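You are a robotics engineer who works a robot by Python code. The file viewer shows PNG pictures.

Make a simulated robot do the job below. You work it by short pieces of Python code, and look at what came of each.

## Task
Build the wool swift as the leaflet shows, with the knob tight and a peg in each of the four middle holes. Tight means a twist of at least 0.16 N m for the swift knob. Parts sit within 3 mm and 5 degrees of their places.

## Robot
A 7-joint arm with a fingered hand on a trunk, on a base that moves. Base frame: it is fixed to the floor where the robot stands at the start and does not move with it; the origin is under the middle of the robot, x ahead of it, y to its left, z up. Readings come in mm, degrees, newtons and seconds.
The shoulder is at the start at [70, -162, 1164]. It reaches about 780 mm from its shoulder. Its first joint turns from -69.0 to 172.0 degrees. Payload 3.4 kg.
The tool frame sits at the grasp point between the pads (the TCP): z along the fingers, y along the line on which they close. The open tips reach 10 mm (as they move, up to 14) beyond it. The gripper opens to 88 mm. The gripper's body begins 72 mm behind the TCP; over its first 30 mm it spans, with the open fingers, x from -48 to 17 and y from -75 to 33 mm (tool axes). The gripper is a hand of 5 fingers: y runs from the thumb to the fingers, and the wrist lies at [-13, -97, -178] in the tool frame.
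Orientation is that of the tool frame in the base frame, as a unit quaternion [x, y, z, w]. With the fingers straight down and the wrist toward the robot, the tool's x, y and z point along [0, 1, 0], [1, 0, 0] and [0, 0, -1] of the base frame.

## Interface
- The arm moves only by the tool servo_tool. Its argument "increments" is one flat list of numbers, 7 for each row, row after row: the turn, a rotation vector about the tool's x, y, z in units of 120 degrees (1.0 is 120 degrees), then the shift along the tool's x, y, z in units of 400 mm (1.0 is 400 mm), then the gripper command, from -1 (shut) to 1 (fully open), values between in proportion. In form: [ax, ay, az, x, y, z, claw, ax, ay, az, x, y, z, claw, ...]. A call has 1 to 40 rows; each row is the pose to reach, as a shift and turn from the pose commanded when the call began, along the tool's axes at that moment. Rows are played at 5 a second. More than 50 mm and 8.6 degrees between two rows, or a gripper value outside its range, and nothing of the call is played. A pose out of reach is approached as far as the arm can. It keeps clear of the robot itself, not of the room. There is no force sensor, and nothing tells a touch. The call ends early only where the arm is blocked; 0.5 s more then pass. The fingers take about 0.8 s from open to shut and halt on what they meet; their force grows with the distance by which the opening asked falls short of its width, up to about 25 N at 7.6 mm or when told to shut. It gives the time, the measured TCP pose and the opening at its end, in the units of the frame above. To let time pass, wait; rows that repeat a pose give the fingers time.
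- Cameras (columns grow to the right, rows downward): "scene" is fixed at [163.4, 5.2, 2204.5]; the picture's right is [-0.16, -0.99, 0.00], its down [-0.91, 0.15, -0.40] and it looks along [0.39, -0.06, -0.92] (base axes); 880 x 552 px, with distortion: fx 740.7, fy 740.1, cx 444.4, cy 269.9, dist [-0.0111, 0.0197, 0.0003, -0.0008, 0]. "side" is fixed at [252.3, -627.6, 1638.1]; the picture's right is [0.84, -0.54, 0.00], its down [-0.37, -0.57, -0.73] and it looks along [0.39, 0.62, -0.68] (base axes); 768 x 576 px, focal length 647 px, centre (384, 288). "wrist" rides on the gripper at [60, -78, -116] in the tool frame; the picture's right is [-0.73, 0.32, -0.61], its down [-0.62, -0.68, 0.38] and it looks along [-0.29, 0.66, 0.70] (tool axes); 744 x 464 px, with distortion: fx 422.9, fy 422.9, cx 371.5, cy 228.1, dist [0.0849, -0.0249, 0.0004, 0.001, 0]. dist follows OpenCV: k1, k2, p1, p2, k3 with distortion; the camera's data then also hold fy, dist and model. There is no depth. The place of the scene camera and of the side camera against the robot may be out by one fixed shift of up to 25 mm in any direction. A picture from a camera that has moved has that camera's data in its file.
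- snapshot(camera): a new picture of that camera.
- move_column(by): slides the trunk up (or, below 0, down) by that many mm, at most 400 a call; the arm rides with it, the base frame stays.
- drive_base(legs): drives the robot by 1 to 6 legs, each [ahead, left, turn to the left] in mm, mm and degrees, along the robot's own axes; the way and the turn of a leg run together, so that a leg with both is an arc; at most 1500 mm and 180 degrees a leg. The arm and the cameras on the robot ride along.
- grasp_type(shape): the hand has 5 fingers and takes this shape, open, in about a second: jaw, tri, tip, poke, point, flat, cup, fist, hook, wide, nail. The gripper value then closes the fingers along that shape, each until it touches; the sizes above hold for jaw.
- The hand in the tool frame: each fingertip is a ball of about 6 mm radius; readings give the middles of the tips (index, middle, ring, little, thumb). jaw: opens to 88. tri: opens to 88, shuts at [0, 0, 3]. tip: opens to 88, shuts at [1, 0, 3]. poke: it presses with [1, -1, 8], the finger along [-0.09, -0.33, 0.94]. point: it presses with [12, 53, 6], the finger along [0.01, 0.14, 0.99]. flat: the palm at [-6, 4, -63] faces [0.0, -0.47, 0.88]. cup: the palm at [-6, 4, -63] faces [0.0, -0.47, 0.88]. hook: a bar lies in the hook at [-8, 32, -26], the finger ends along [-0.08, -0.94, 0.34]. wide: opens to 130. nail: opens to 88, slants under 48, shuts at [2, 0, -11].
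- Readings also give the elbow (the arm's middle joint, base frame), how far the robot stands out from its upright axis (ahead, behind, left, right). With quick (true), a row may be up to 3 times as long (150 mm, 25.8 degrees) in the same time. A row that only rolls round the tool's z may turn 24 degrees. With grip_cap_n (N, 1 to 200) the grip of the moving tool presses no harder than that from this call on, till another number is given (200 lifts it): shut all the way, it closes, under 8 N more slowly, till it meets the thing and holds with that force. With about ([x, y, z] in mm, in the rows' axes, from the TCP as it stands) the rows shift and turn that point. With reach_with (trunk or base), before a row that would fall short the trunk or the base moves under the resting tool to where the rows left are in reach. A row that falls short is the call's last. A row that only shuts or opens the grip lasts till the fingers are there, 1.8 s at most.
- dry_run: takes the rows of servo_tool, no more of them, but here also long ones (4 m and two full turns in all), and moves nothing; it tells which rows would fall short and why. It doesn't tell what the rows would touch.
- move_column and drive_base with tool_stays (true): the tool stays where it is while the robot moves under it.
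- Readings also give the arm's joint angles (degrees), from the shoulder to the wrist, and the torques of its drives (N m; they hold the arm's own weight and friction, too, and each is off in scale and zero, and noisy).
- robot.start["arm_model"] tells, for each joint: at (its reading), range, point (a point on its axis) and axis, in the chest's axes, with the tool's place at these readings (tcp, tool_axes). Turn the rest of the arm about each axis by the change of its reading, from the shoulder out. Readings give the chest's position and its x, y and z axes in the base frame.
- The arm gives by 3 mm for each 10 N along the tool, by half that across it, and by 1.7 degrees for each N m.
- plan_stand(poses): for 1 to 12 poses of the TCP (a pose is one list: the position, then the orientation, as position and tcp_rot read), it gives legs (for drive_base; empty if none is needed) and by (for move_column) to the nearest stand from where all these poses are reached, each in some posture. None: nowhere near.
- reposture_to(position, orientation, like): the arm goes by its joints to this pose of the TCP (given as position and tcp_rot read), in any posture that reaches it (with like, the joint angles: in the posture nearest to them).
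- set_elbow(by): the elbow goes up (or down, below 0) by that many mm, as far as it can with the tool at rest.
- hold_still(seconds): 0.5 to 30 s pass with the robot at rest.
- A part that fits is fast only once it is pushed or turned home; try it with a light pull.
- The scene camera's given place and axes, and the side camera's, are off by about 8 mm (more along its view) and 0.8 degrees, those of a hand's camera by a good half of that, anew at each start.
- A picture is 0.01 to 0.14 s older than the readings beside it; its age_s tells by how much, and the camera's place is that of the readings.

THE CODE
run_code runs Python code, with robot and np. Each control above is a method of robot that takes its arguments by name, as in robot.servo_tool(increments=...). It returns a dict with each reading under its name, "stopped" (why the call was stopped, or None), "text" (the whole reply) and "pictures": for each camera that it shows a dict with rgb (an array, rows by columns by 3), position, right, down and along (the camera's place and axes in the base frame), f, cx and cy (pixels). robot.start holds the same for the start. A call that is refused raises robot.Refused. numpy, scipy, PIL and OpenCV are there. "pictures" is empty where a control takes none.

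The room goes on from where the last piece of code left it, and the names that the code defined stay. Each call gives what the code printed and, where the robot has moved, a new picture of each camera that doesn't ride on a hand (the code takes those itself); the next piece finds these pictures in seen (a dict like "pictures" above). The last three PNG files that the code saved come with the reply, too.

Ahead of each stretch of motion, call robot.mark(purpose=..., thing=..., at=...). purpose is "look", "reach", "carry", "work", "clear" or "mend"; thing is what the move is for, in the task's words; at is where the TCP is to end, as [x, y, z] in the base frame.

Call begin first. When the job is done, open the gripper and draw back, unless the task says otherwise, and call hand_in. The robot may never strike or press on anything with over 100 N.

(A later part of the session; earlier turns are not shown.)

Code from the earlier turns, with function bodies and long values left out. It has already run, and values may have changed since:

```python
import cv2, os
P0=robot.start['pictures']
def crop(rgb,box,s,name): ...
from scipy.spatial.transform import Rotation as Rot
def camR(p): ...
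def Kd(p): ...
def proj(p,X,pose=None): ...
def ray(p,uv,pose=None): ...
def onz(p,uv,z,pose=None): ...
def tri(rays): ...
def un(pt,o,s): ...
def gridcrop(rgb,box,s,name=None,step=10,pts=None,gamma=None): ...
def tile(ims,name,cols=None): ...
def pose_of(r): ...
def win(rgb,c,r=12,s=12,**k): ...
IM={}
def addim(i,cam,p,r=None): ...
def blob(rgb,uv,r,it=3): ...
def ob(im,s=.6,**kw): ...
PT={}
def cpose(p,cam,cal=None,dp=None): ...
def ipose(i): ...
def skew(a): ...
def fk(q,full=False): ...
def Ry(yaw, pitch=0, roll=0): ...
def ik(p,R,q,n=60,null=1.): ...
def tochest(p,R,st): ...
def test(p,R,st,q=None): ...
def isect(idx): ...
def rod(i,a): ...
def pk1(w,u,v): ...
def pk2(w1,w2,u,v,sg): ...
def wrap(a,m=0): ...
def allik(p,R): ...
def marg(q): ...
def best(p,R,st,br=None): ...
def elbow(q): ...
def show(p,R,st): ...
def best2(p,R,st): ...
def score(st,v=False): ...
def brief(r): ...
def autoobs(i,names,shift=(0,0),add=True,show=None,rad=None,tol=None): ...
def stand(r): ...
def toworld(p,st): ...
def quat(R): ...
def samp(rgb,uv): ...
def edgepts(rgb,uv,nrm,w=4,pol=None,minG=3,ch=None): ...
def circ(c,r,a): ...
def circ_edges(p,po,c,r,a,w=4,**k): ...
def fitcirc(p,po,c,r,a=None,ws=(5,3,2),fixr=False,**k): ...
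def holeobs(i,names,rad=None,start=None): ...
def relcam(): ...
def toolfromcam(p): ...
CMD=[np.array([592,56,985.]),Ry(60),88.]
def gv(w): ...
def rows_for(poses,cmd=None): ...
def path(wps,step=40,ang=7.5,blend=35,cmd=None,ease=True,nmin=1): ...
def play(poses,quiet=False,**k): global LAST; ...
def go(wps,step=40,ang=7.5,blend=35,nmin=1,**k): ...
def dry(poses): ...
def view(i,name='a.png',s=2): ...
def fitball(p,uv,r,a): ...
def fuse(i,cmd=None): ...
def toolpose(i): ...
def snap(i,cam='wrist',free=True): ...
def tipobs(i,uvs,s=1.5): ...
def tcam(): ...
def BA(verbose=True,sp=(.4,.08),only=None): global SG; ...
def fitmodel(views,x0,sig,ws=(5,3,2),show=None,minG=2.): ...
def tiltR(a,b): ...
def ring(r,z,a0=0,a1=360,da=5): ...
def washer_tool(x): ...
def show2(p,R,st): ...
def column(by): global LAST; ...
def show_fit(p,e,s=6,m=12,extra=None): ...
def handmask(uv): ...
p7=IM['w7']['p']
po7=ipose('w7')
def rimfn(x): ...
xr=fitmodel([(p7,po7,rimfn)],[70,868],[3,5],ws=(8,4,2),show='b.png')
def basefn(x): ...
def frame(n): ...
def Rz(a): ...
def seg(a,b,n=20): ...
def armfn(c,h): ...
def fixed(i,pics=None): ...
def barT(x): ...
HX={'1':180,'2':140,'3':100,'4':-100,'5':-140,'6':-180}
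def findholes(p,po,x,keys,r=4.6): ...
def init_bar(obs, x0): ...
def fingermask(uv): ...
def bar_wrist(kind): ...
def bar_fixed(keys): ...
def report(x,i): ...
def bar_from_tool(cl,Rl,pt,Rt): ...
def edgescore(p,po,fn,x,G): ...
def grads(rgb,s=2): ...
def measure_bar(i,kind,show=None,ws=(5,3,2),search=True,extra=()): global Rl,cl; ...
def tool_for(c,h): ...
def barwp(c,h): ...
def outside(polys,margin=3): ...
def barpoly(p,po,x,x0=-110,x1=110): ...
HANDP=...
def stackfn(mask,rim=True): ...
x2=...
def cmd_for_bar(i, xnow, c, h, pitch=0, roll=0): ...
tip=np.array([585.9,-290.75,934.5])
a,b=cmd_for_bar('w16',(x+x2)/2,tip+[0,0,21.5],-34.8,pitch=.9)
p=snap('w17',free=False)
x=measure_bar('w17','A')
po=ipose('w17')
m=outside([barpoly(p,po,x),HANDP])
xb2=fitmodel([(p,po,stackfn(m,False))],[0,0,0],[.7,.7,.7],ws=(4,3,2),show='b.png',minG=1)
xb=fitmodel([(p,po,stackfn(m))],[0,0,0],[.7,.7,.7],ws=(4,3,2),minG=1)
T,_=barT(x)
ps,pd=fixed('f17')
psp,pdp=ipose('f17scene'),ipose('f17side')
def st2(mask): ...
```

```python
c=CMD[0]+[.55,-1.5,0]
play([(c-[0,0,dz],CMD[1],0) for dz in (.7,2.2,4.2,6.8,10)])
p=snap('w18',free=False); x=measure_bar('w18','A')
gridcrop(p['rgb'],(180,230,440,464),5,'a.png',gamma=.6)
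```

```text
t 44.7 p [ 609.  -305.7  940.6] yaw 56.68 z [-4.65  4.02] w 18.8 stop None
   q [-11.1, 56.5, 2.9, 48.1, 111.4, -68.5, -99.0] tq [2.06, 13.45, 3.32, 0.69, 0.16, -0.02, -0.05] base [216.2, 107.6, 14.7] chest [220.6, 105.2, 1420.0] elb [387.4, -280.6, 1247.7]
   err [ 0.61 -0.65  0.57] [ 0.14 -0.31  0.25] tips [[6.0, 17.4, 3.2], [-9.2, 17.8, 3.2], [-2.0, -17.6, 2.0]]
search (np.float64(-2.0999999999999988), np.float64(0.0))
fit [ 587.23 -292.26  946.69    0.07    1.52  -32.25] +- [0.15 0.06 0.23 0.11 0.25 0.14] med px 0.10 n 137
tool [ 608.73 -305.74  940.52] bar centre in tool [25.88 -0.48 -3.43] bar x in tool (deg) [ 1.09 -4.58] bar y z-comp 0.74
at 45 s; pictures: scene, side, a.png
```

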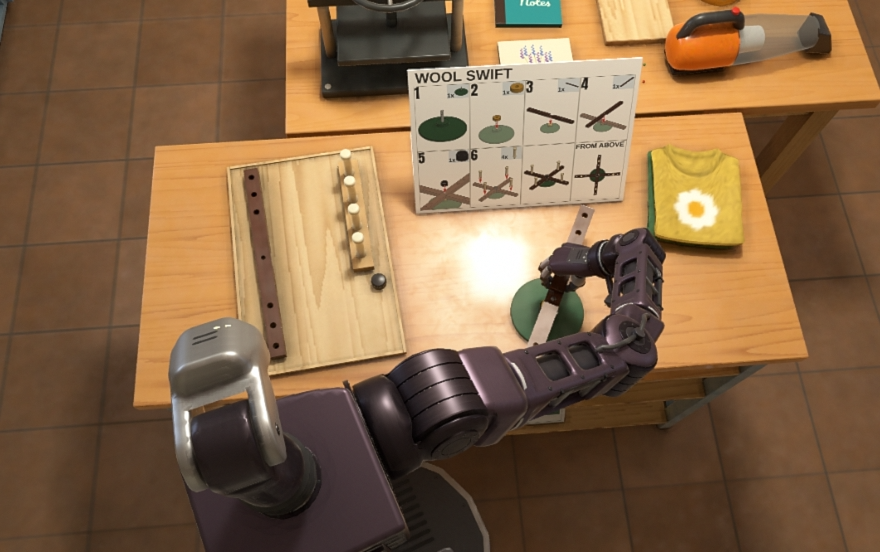

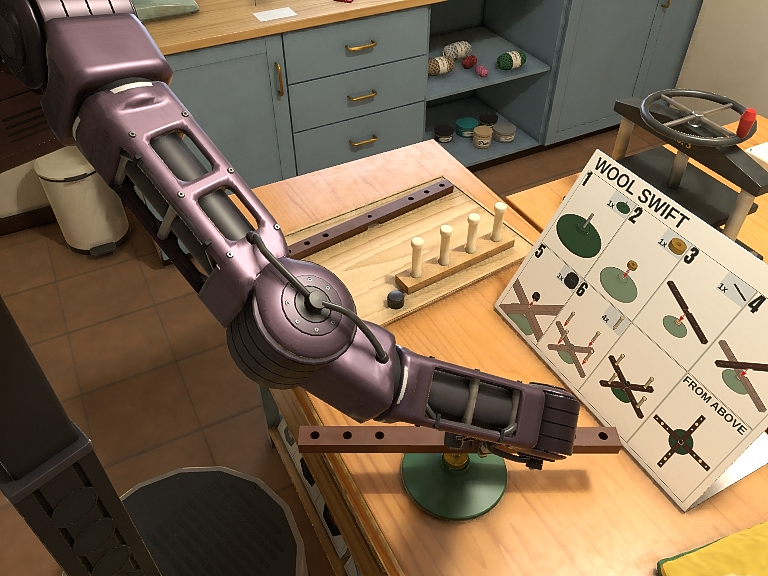

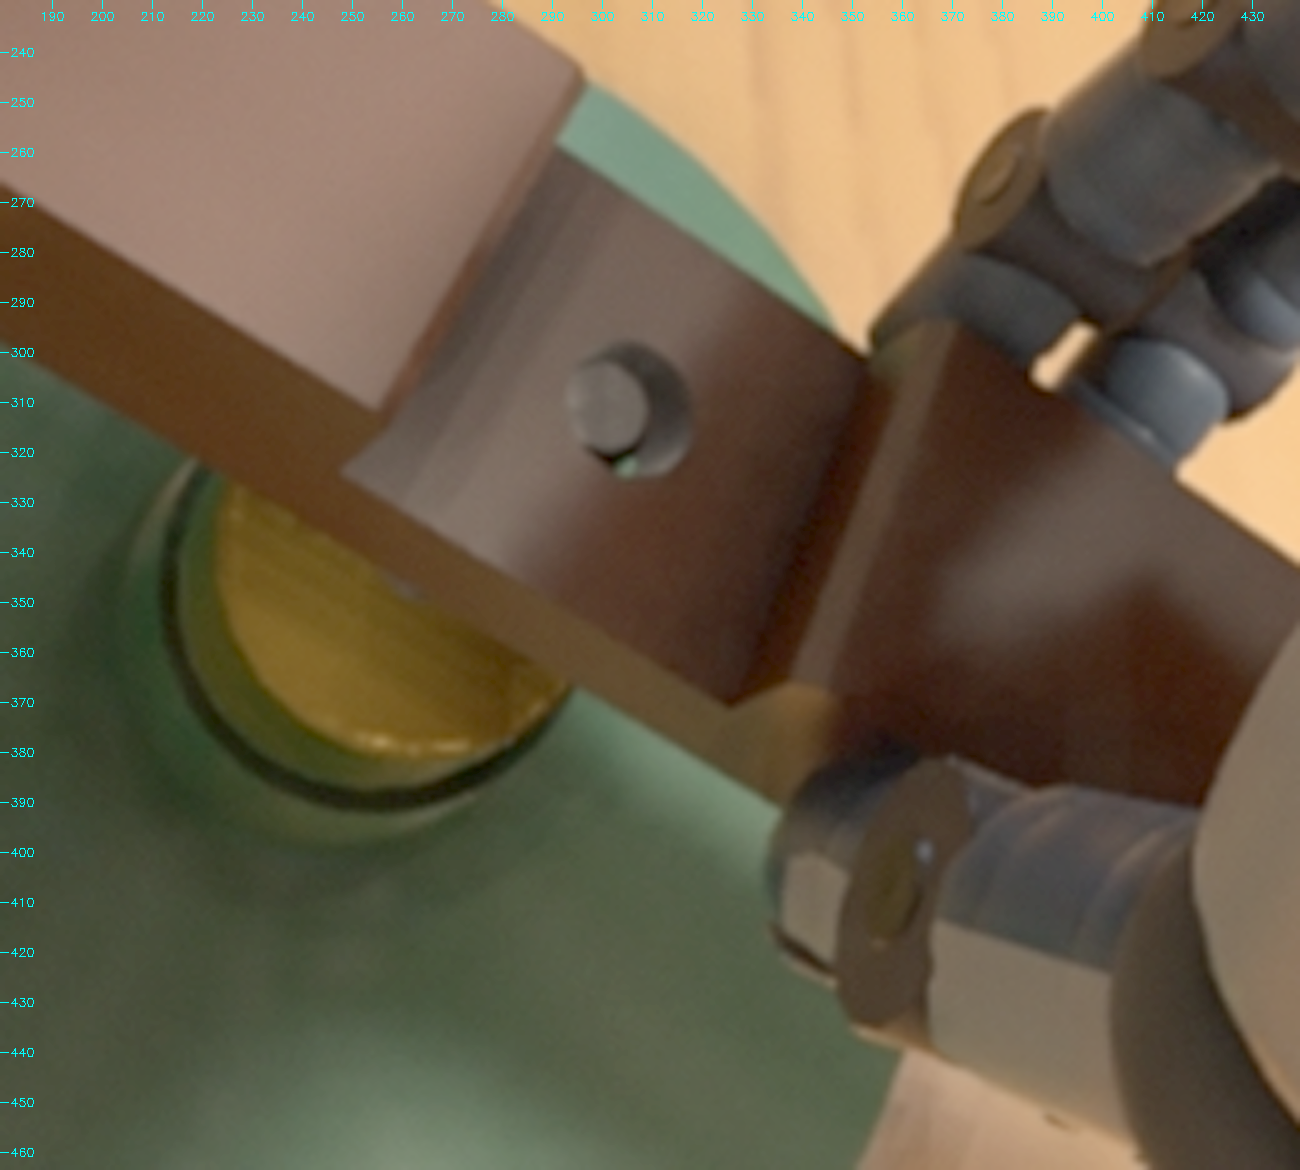

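```python
c=CMD[0]+[-.9,.9,0]
play([(c-[0,0,dz],CMD[1],0) for dz in (3,8,14,19.5,23.5,25.5)])
p=snap('w19',free=False); x=measure_bar('w19','A','b.png')
gridcrop(p['rgb'],(180,230,440,464),5,'a.png',gamma=.6)
```

```text
t 46.3 p [ 609.1 -304.9  923.7] yaw 56.53 z [-4.72  4.17] w 21.5 stop None
   q [-3.8, 53.9, 0.0, 39.1, 109.1, -70.6, -103.7] tq [-0.76, 4.94, -1.32, -1.36, -1.44, 1.0, -0.25] base [216.2, 107.5, 14.7] chest [218.3, 108.4, 1420.9] elb [408.6, -267.2, 1236.2]
   err [ 1.61 -0.75  9.17] [ 0.28 -0.23  0.1 ] tips [[7.8, 16.4, 3.0], [-10.2, 15.8, 2.6], [-0.2, -19.4, 1.8]]
search (np.float64(6.300000000000004), np.float64(2.0))
fit [ 592.5  -287.15  926.33   -4.01    8.57  -34.64] +- [0.18 0.09 0.3  0.13 0.38 0.23] med px 0.17 n 114
tool [ 608.91 -305.16  923.86] bar centre in tool [23.75  6.01  0.2 ] bar x in tool (deg) [-1.28  2.3 ] bar y z-comp 4.66
at 46 s; pictures: scene, side, b.png, a.png
```

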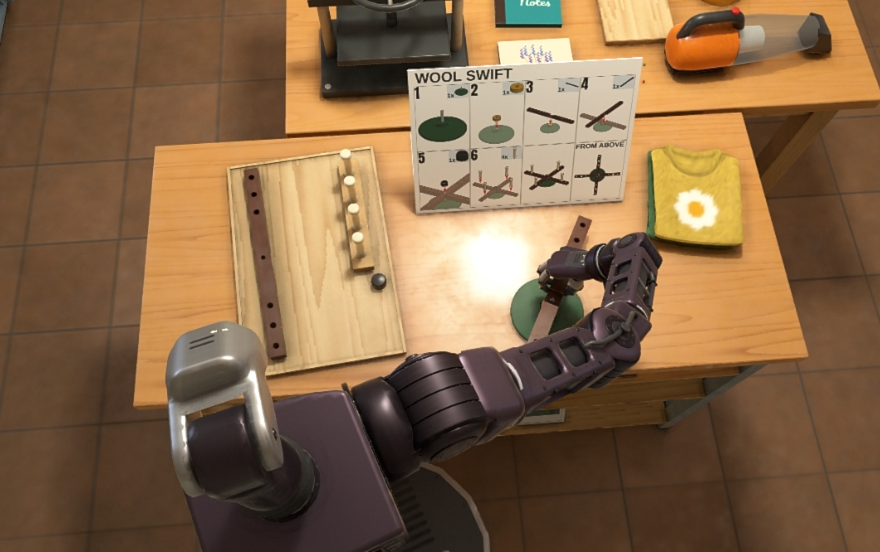

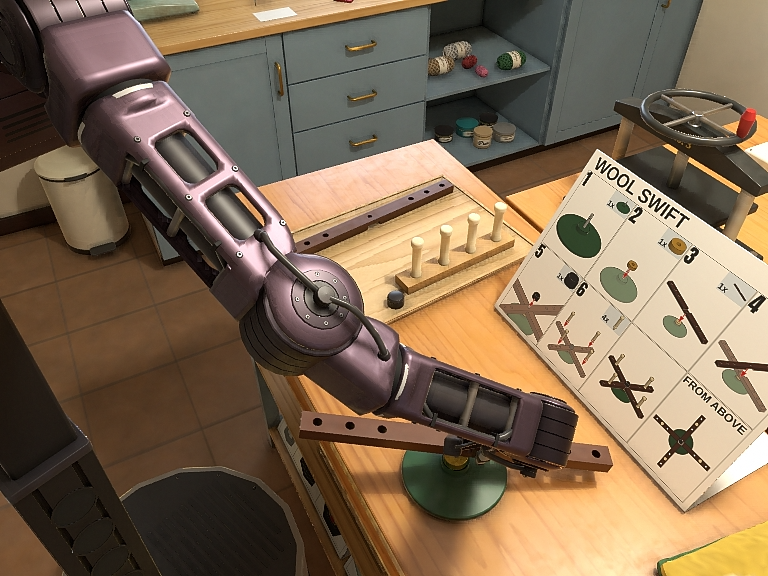

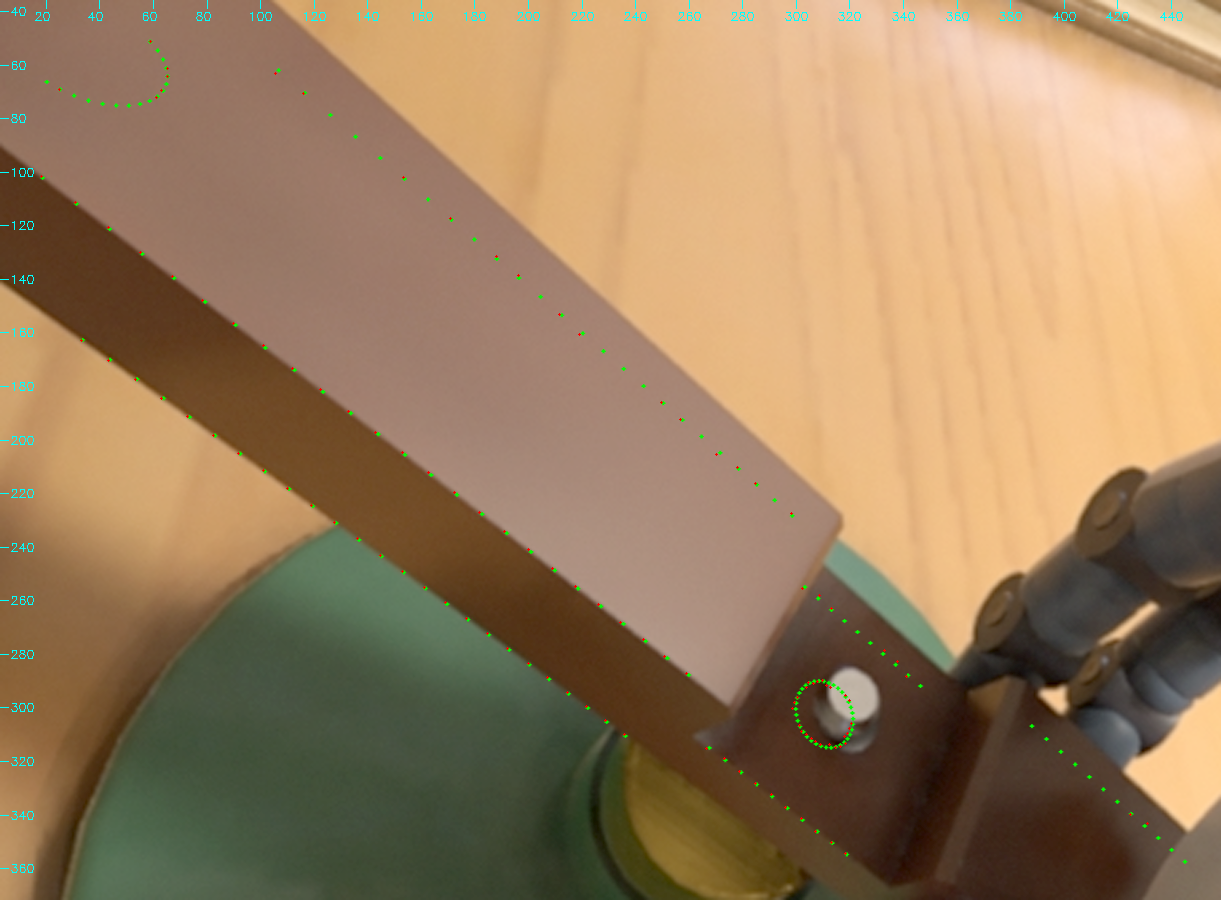

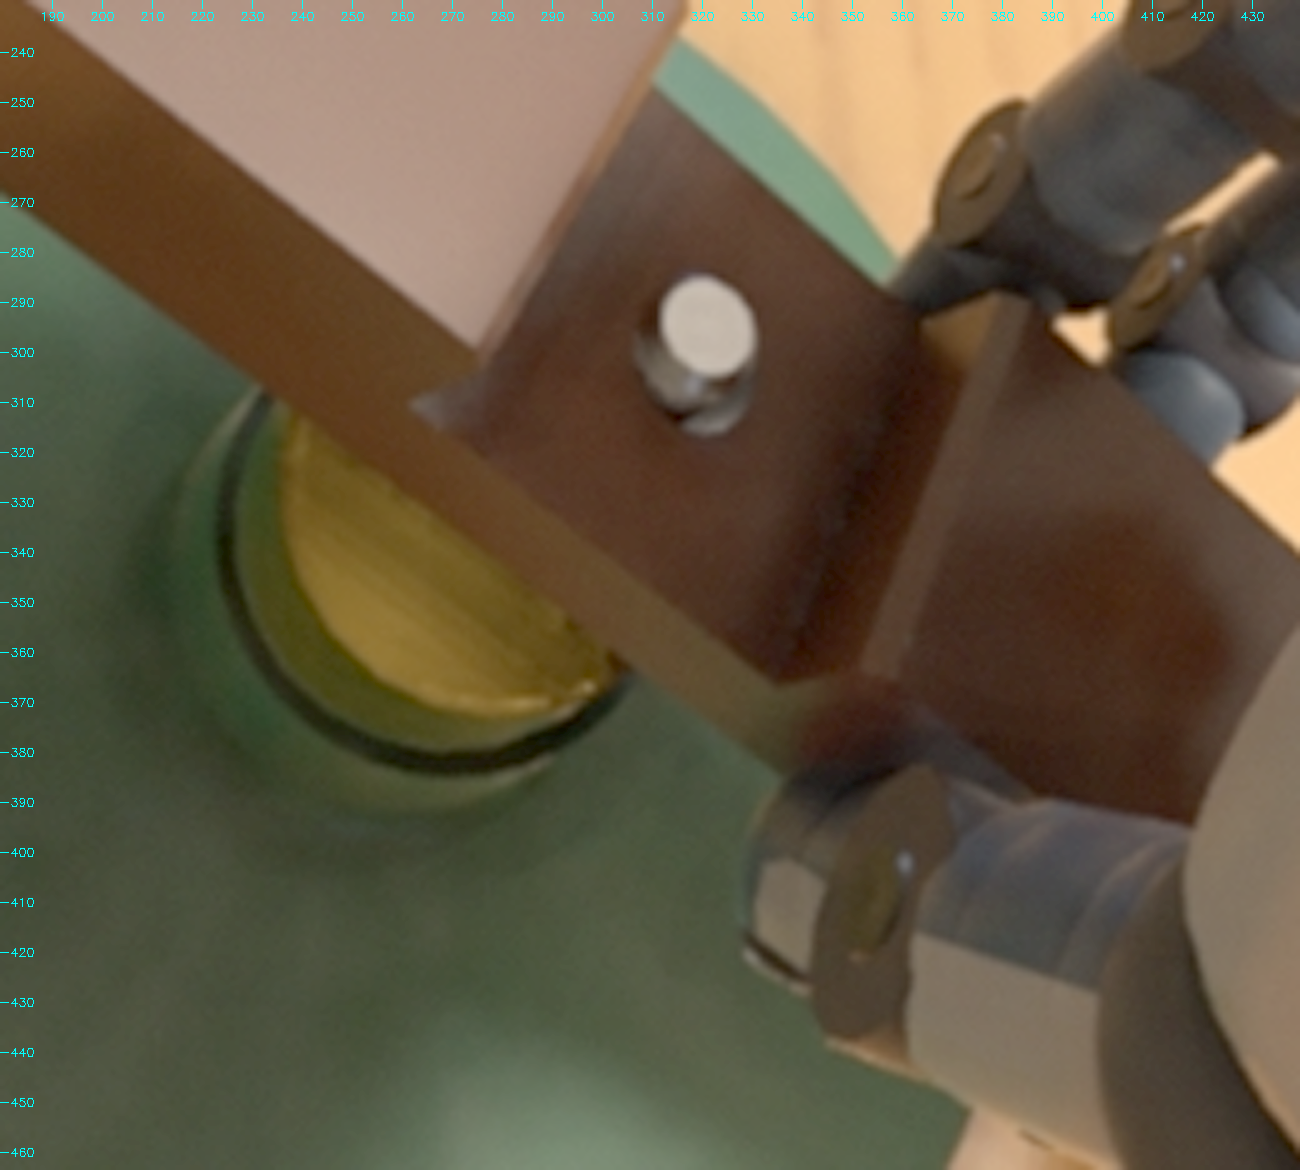

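```python
ps,pd=fixed('f19'); psp,pdp=ipose('f19scene'),ipose('f19side')
gridcrop(pd['rgb'],(290,395,630,530),4,'b.png',gamma=.8)
p=IM['w19']['p'];po=ipose('w19')
obs=[(pd,pdp,[HX[k],0,0],blob(pd['rgb'],uv,5.5)) for k,uv in zip('6541',[(317,421),(349,426),(381,430),(596,455)])]
obs+=[(p,po,[0,0,-9],(318.5,302.5))]+[(ps,psp,[HX[k],0,0],blob(ps['rgb'],uv,4.5)) for k,uv in zip('12',[(582,225),(575,241)])]
xi=init_bar(obs,np.r_[586,-291,941,0,12,-33])
x=fitmodel([(p,po,bar_wrist('A')),(pd,pdp,bar_fixed('1456'))],xi,[3,3,3,5,3,3],ws=(8,5,3,2),minG=1,show='a.png'); cl,Rl=report(x,'w19')
T,_=barT(x); print(T([0,0,-13.5]))
print(onz(p,(321,294.7),934.5,po))
cc,r,e,mm=fitcirc(pd,pdp,PT['H']-[0,0,25.4],69.85,a=np.arange(130,330,4),fixr=True,ws=(3,2),ch=(1,-.7,0),pol=1); print(cc)
cc,r,e,mm=fitcirc(P0['side'],ipose('sd0'),PT['H']-[0,0,25.4],69.85,a=np.arange(130,330,4),fixr=True,ws=(3,2),ch=(1,-.7,0),pol=1); print(cc)
```

```text
init [ 587.09 -293.77  942.03   -0.03   11.33  -33.01] 0.24349507209660715
fit [ 587.97 -293.05  940.68    0.4    11.    -33.3 ] +- [0.06 0.05 0.09 0.09 0.11 0.08] med px 0.12 n 175
tool [ 608.91 -305.16  923.86] bar centre in tool [ 25.84  -1.21 -14.1 ] bar x in tool (deg) [0.01 4.74] bar y z-comp 0.41
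[[ 585.87 -291.56  927.43]]
[ 586.02 -290.83  934.5 ]
[ 585.04 -292.02  868.09]
[ 584.51 -292.23  868.09]
at 46 s; pictures: b.png, a.png
```

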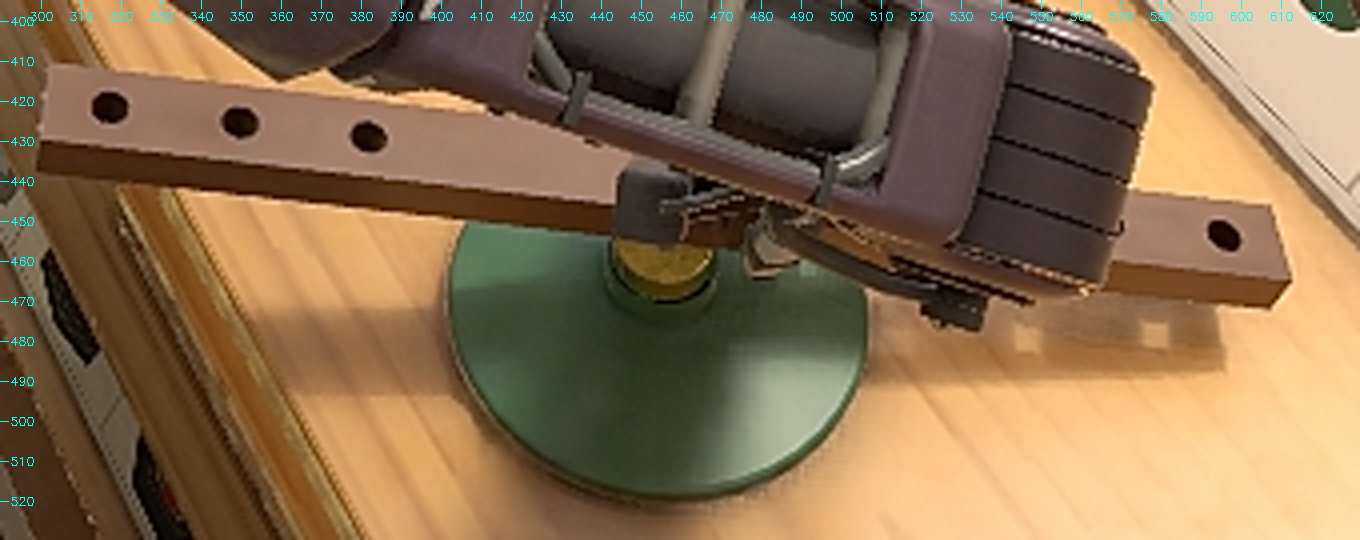

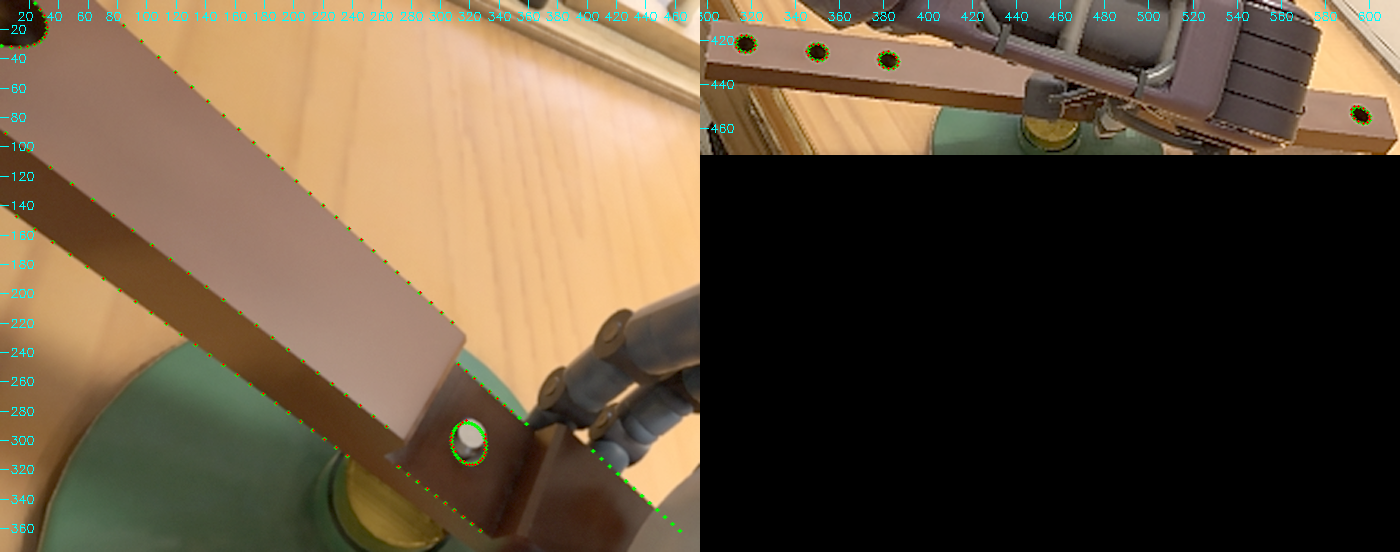

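```python
robot.mark(purpose='mend',thing='notched arm (step 3)',at=[608,-305,916])
pt,Rt=toolpose('w19'); T,Rn=barT(x); h=T([0,0,-13.5])[0]
def pose_about_hole(pitch,hc,x,pt,Rt,heading=None,zl=-13.5):
    T,Rn=barT(x); h=T([0,0,zl])[0]; _,Rw=barT(np.r_[0,0,0,0,pitch,x[5] if heading is None else heading]); Q=Rw@Rn.T
    return np.array(hc)+Q@(pt-h),Q
a,Q=pose_about_hole(4,[585.8,-290.85,h[2]+1],x,pt,Rt); print(a,CMD[0])
a=a+[-.2,.5,-.3]
ps_=[(CMD[0]+(a-CMD[0])*f,(Rot.from_rotvec(Rot.from_matrix(Q).as_rotvec()*g).as_matrix()@CMD[1]),0) for f,g in((.3,0),(.6,.15),(.8,.55),(.95,.9),(1,1))]
play(ps_)
p=snap('w20',free=False); x=measure_bar('w20','A','b.png')
T,_=barT(x); print(T([0,0,-13.5]))
gridcrop(p['rgb'],(180,230,440,464),5,'a.png',gamma=.6)
```

```text
[ 609.05 -304.57  928.13] [ 607.49 -304.15  914.53]
t 47.7 p [ 607.9 -305.4  929.6] yaw 56.65 z [ 0.83 -0.01] w 20.0 stop None
   q [-17.9, 55.2, 5.7, 54.9, 112.3, -59.4, -101.6] tq [1.63, 10.84, 2.97, 1.27, 0.46, -0.53, 0.07] base [216.2, 107.5, 14.6] chest [221.0, 107.3, 1420.3] elb [370.1, -286.2, 1241.2]
   err [-0.95 -1.33  1.77] [ 0.26 -0.15  0.13] tips [[7.8, 16.4, 3.0], [-10.2, 16.2, 2.8], [-0.2, -19.4, 1.8]]
search (np.float64(0.700000000000002), np.float64(-2.0))
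fit [ 586.03 -291.97  941.19   -0.36    2.99  -33.93] +- [0.13 0.05 0.16 0.09 0.21 0.13] med px 0.09 n 133
tool [ 608.19 -305.47  929.16] bar centre in tool [ 25.77  -0.83 -12.37] bar x in tool (deg) [-0.59  3.73] bar y z-comp 0.81
[[ 585.39 -291.65  927.71]]
at 48 s; pictures: scene, side, b.png, a.png
```

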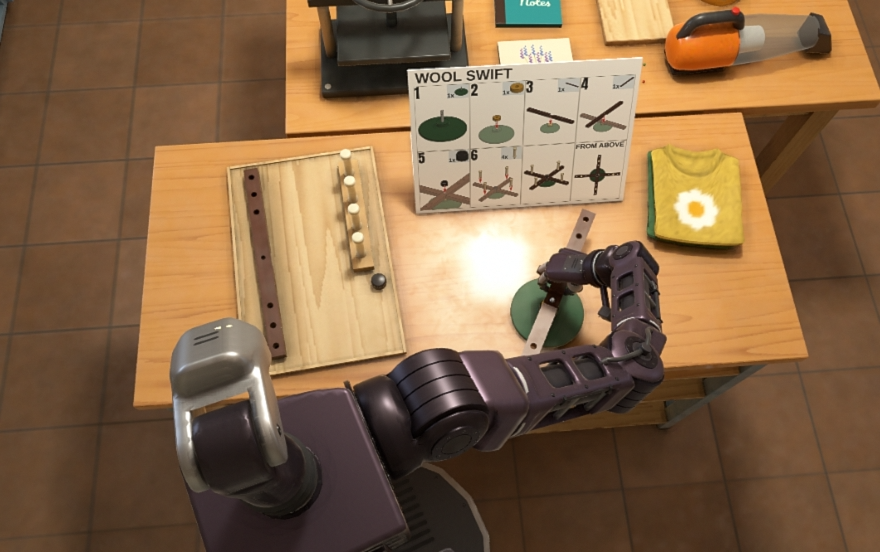

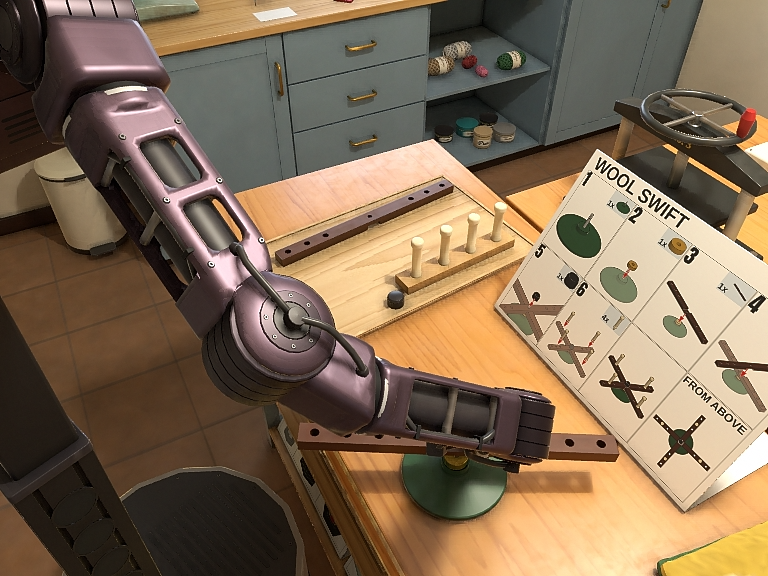

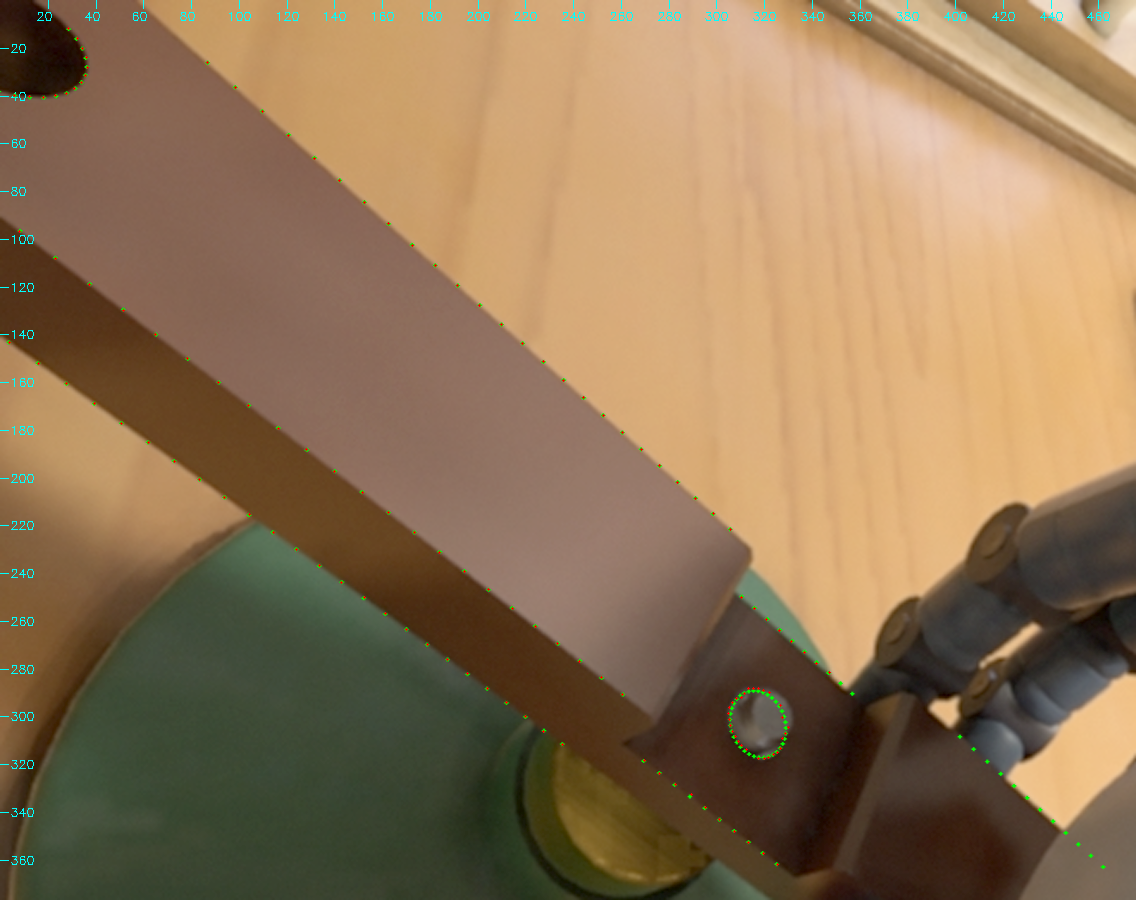

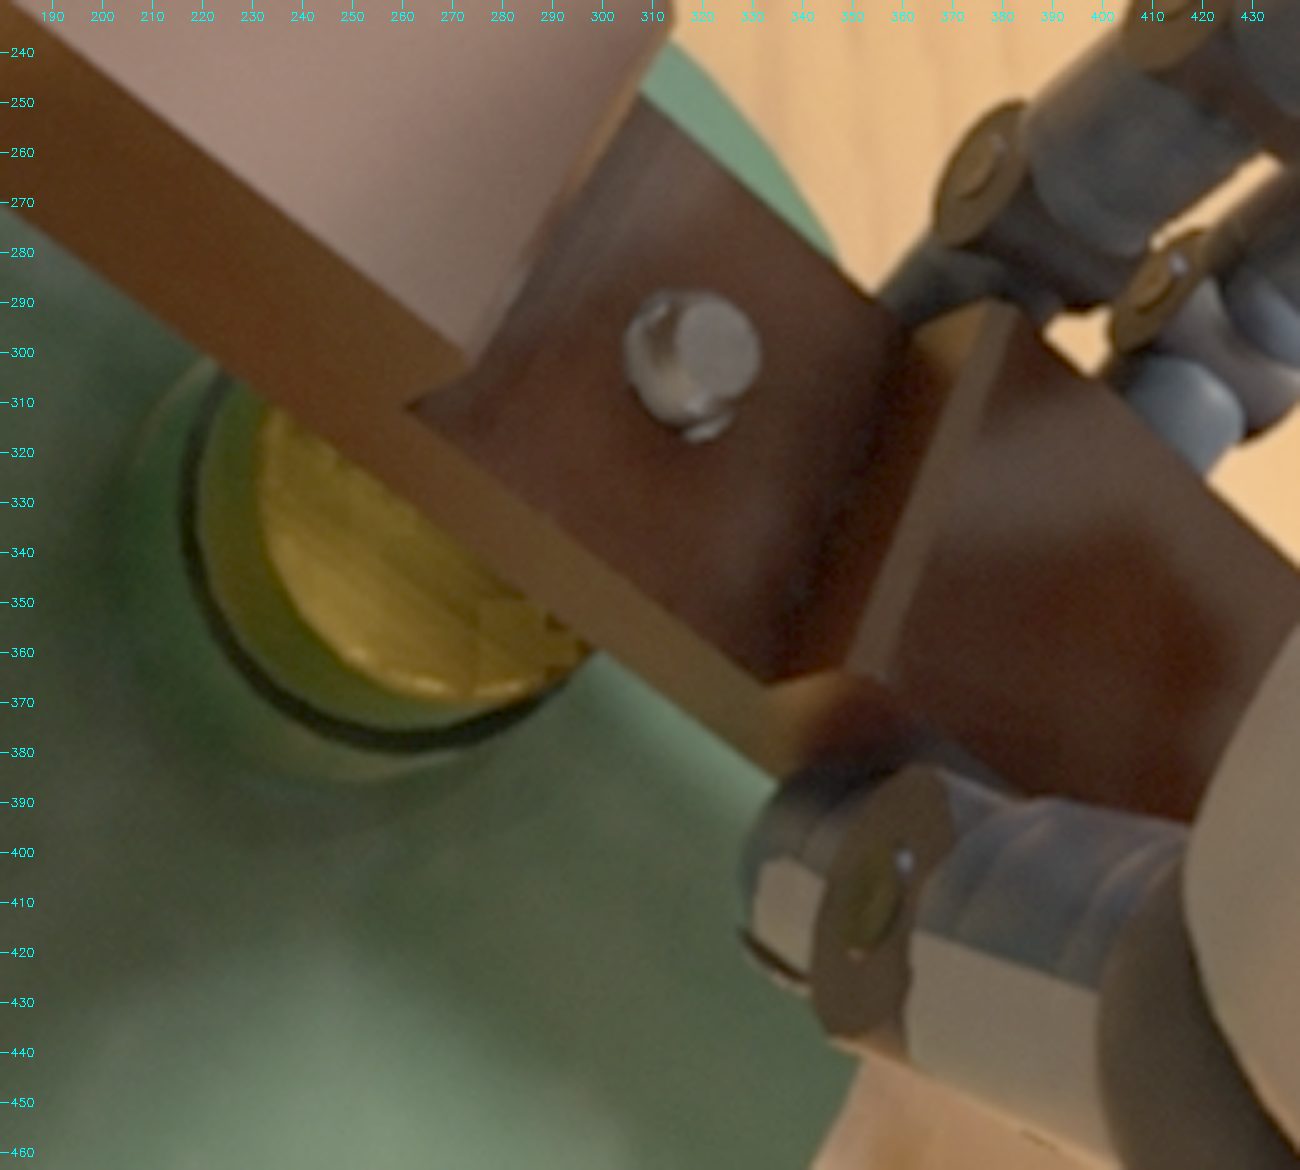

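```python
p10=IM['w10']['p'];po10=ipose('w10')
S10=onz(p10,(438.7,336.5),934.5,po10); print(S10)
pts=[proj(p10,circ(np.array([S10[0],S10[1],934.5-dz]),4,np.radians(np.arange(110,290,15))),po10) for dz in (1,12,31)]
a1=gridcrop(p10['rgb'],(355,315,455,385),12,gamma=.7,pts=np.vstack(pts))
pts=[proj(p7,circ(np.array([PT['S'][0],PT['S'][1],934.6-dz]),4,np.radians(np.arange(110,290,15))),po7) for dz in (1,12,41)]
a2=gridcrop(p7['rgb'],(250,350,330,400),14,gamma=.7,pts=np.vstack(pts))
tile([a1,a2],'a.png',1)
p=IM['w20']['p'];po=ipose('w20')
print('tip',onz(p,(323,299.8),934.5,po),'hole top',T([0,0,-9]),'hole bottom',T([0,0,-18]))
```

```text
[ 586.83 -290.4   934.5 ]
tip [ 586.29 -291.45  934.5 ] hole top [[ 585.61 -291.76  932.2 ]] hole bottom [[ 585.18 -291.54  923.21]]
at 48 s; pictures: a.png
```

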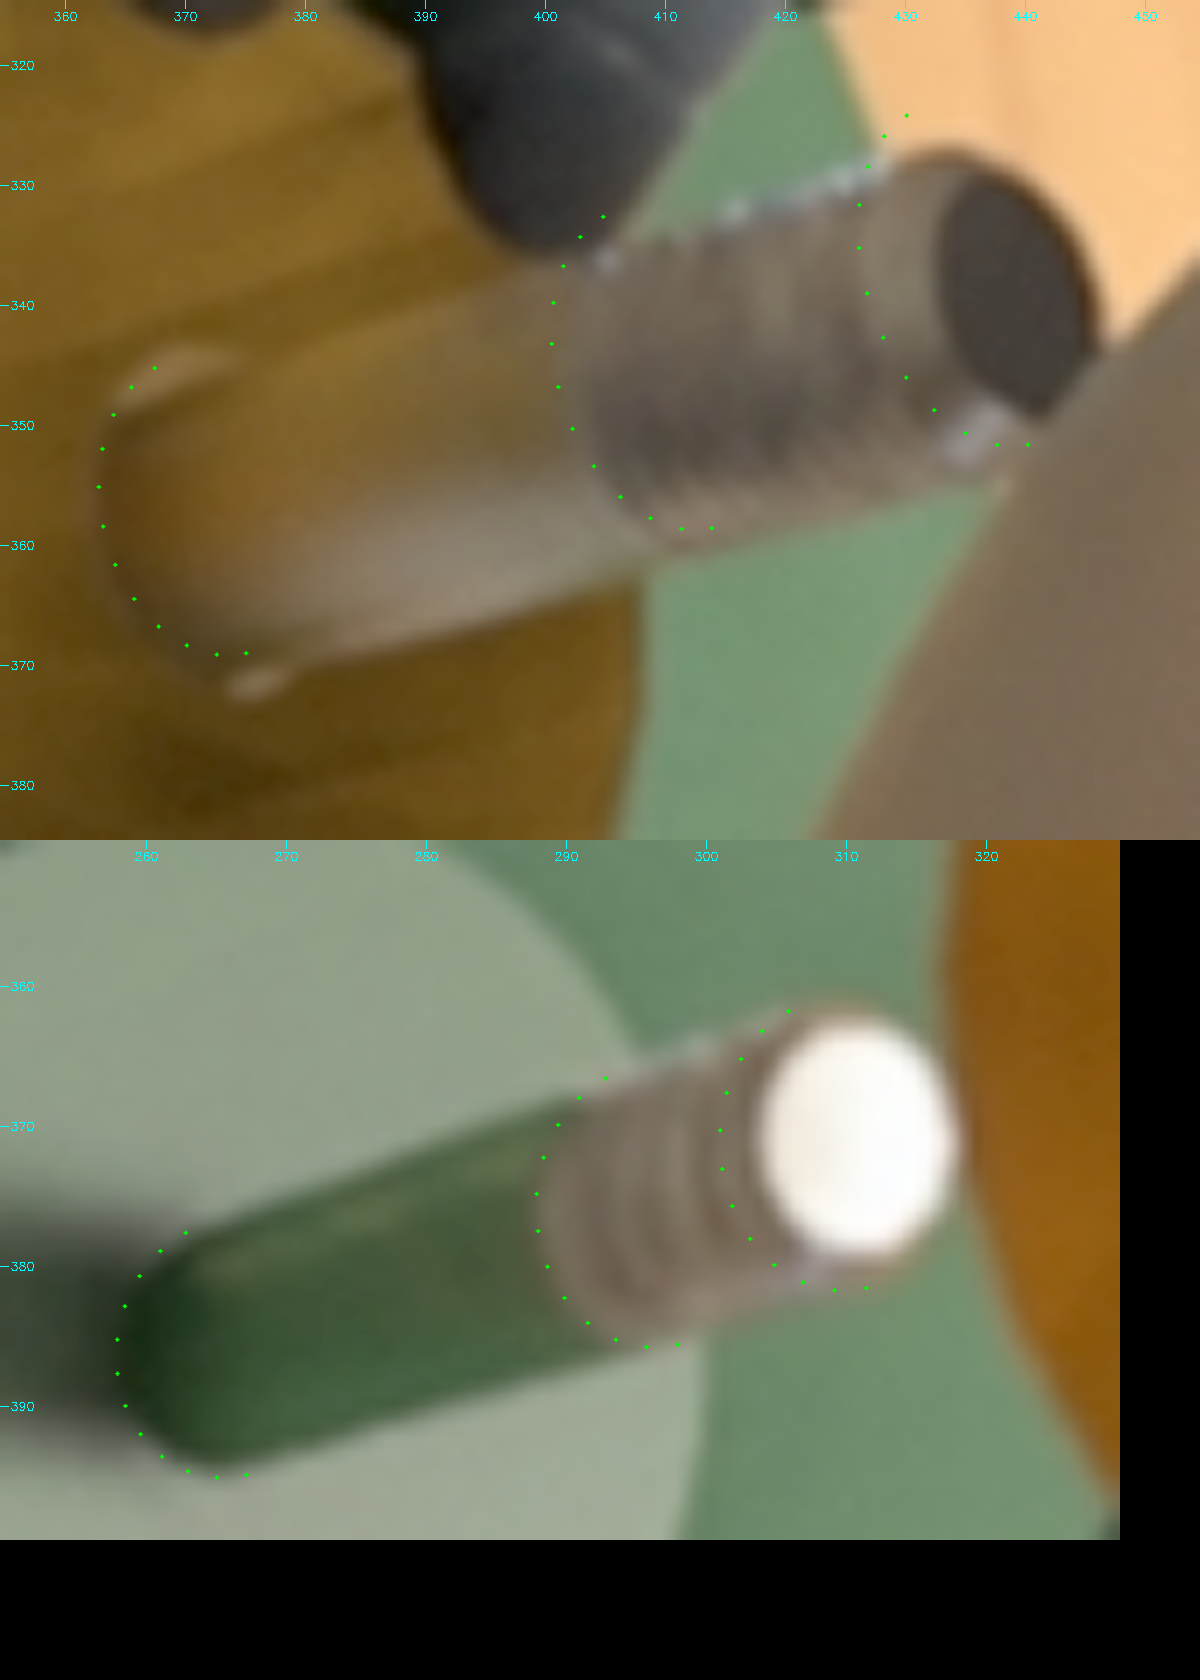

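```python
pt,Rt=toolpose('w20'); h=T([0,0,-13.5])[0]
a,Q=pose_about_hole(0,h+[1.3,.3,0],x,pt,Rt); a=CMD[0]+(a-pt); Rn=Q@CMD[1]
Rh=Rot.from_rotvec(Rot.from_matrix(Q).as_rotvec()*.6).as_matrix()@CMD[1]
play([(CMD[0]+(a-CMD[0])*.6,Rh,0),(a,Rn,0),(a-[0,0,1],Rn,0),(a-[0,0,2.5],Rn,0),(a-[0,0,4.5],Rn,0)])
p=snap('w21',free=False); x=measure_bar('w21','A')
T,_=barT(x); print(T([0,0,-9]),T([0,0,-18]))
gridcrop(p['rgb'],(180,230,440,464),5,'a.png',gamma=.6)
```

```text
t 49.1 p [ 609.7 -305.2  926.3] yaw 56.88 z [ 3.35 -1.59] w 20.2 stop None
   q [-20.0, 54.1, 7.5, 57.1, 111.9, -56.4, -103.3] tq [2.06, 11.84, 3.58, 1.44, 0.47, -0.1, 0.04] base [216.2, 107.5, 14.7] chest [220.9, 107.5, 1420.3] elb [358.6, -283.2, 1241.4]
   err [-0.34 -1.47  1.57] [0.02 0.02 0.35] tips [[7.8, 16.4, 3.0], [-10.2, 16.2, 2.8], [-0.2, -19.4, 1.8]]
search (np.float64(0.700000000000002), np.float64(-2.0))
fit [ 586.62 -290.83  935.56   -0.27   -1.02  -34.22] +- [0.15 0.05 0.18 0.09 0.23 0.15] med px 0.11 n 137
tool [ 609.52 -305.14  925.9 ] bar centre in tool [ 26.31  -0.47 -11.42] bar x in tool (deg) [-1.02  2.73] bar y z-comp 0.87
[[ 586.73 -290.96  926.57]] [[ 586.84 -291.08  917.57]]
at 49 s; pictures: scene, side, a.png
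```

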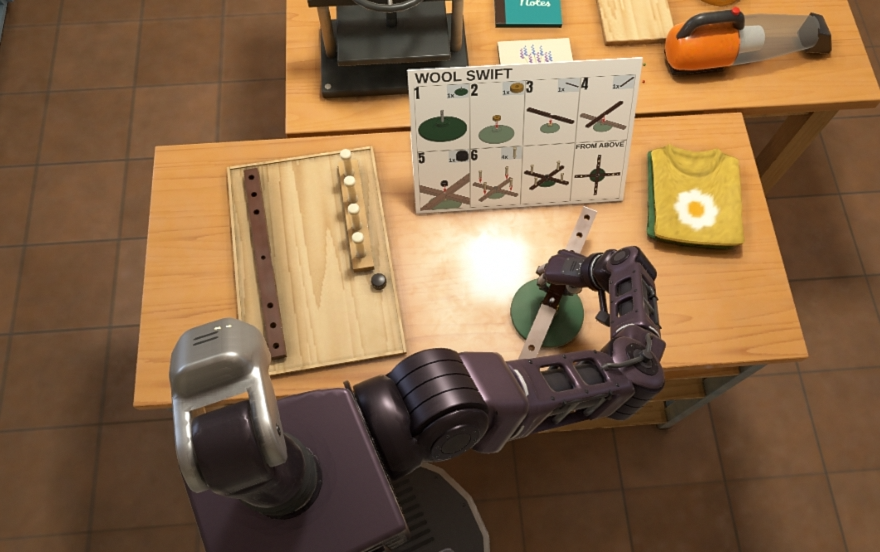

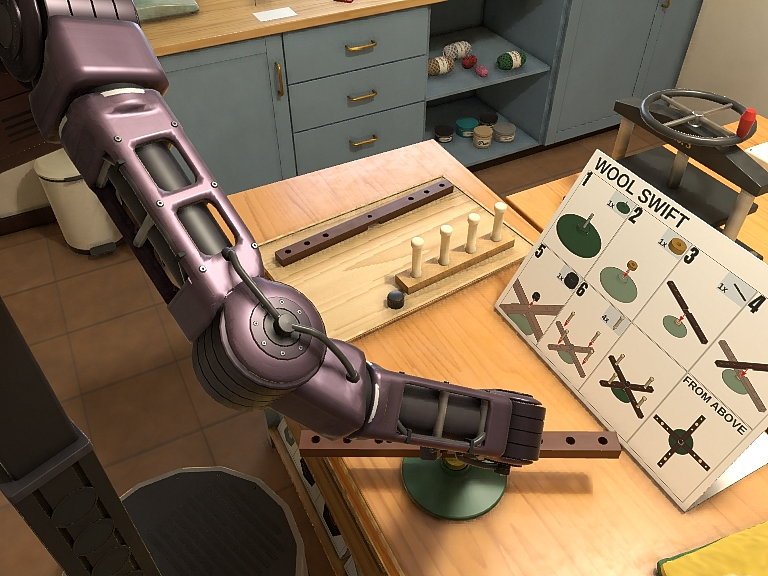

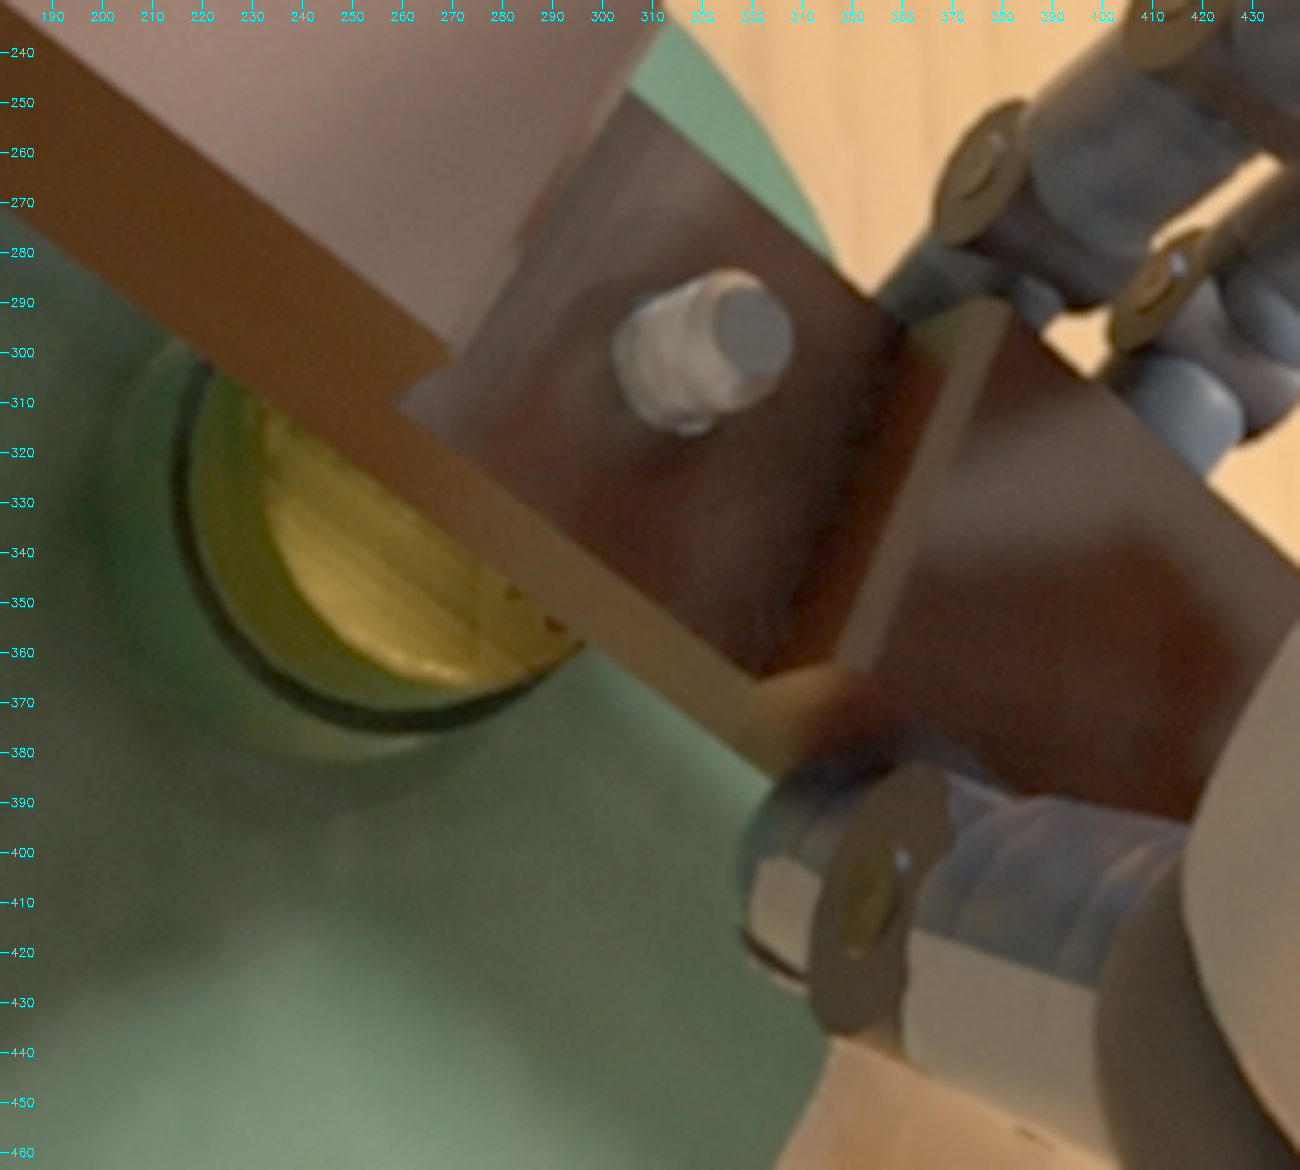

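```python
robot.mark(purpose='carry',thing='notched arm (step 3)',at=[609,-305,912])
c=CMD[0]+[-.3,0,0]
play([(c-[0,0,dz],CMD[1],0) for dz in (2,5,8,11,13,14)])
p=snap('w22',free=False); x=measure_bar('w22','A')
T,_=barT(x); print(T([0,0,-9]),T([0,0,-18]))
gridcrop(p['rgb'],(180,230,440,464),5,'a.png',gamma=.6)
```

```text
t 50.6 p [ 609.8 -305.   910.3] yaw 56.77 z [ 3.35 -1.6 ] w 20.2 stop None
   q [-16.2, 52.4, 6.0, 52.2, 111.1, -57.5, -106.3] tq [2.17, 11.91, 3.26, 1.57, 0.46, -0.1, 0.04] base [216.2, 107.5, 14.7] chest [220.9, 107.6, 1420.3] elb [367.6, -274.4, 1232.2]
   err [ 0.06 -1.27 -0.43] [0.02 0.02 0.24] tips [[7.8, 16.4, 3.0], [-10.2, 16.2, 2.8], [-0.2, -19.4, 1.8]]
search (np.float64(1.7763568394002505e-15), np.float64(1.0))
fit [ 586.86 -291.02  920.78   -0.23   -0.3   -34.29] +- [0.14 0.05 0.17 0.09 0.22 0.14] med px 0.12 n 136
tool [ 609.66 -305.13  910.6 ] bar centre in tool [ 26.09  -0.62 -11.9 ] bar x in tool (deg) [-1.    3.41] bar y z-comp 0.85
[[ 586.88 -291.07  911.78]] [[ 586.9  -291.13  902.78]]
at 51 s; pictures: scene, side, a.png
```

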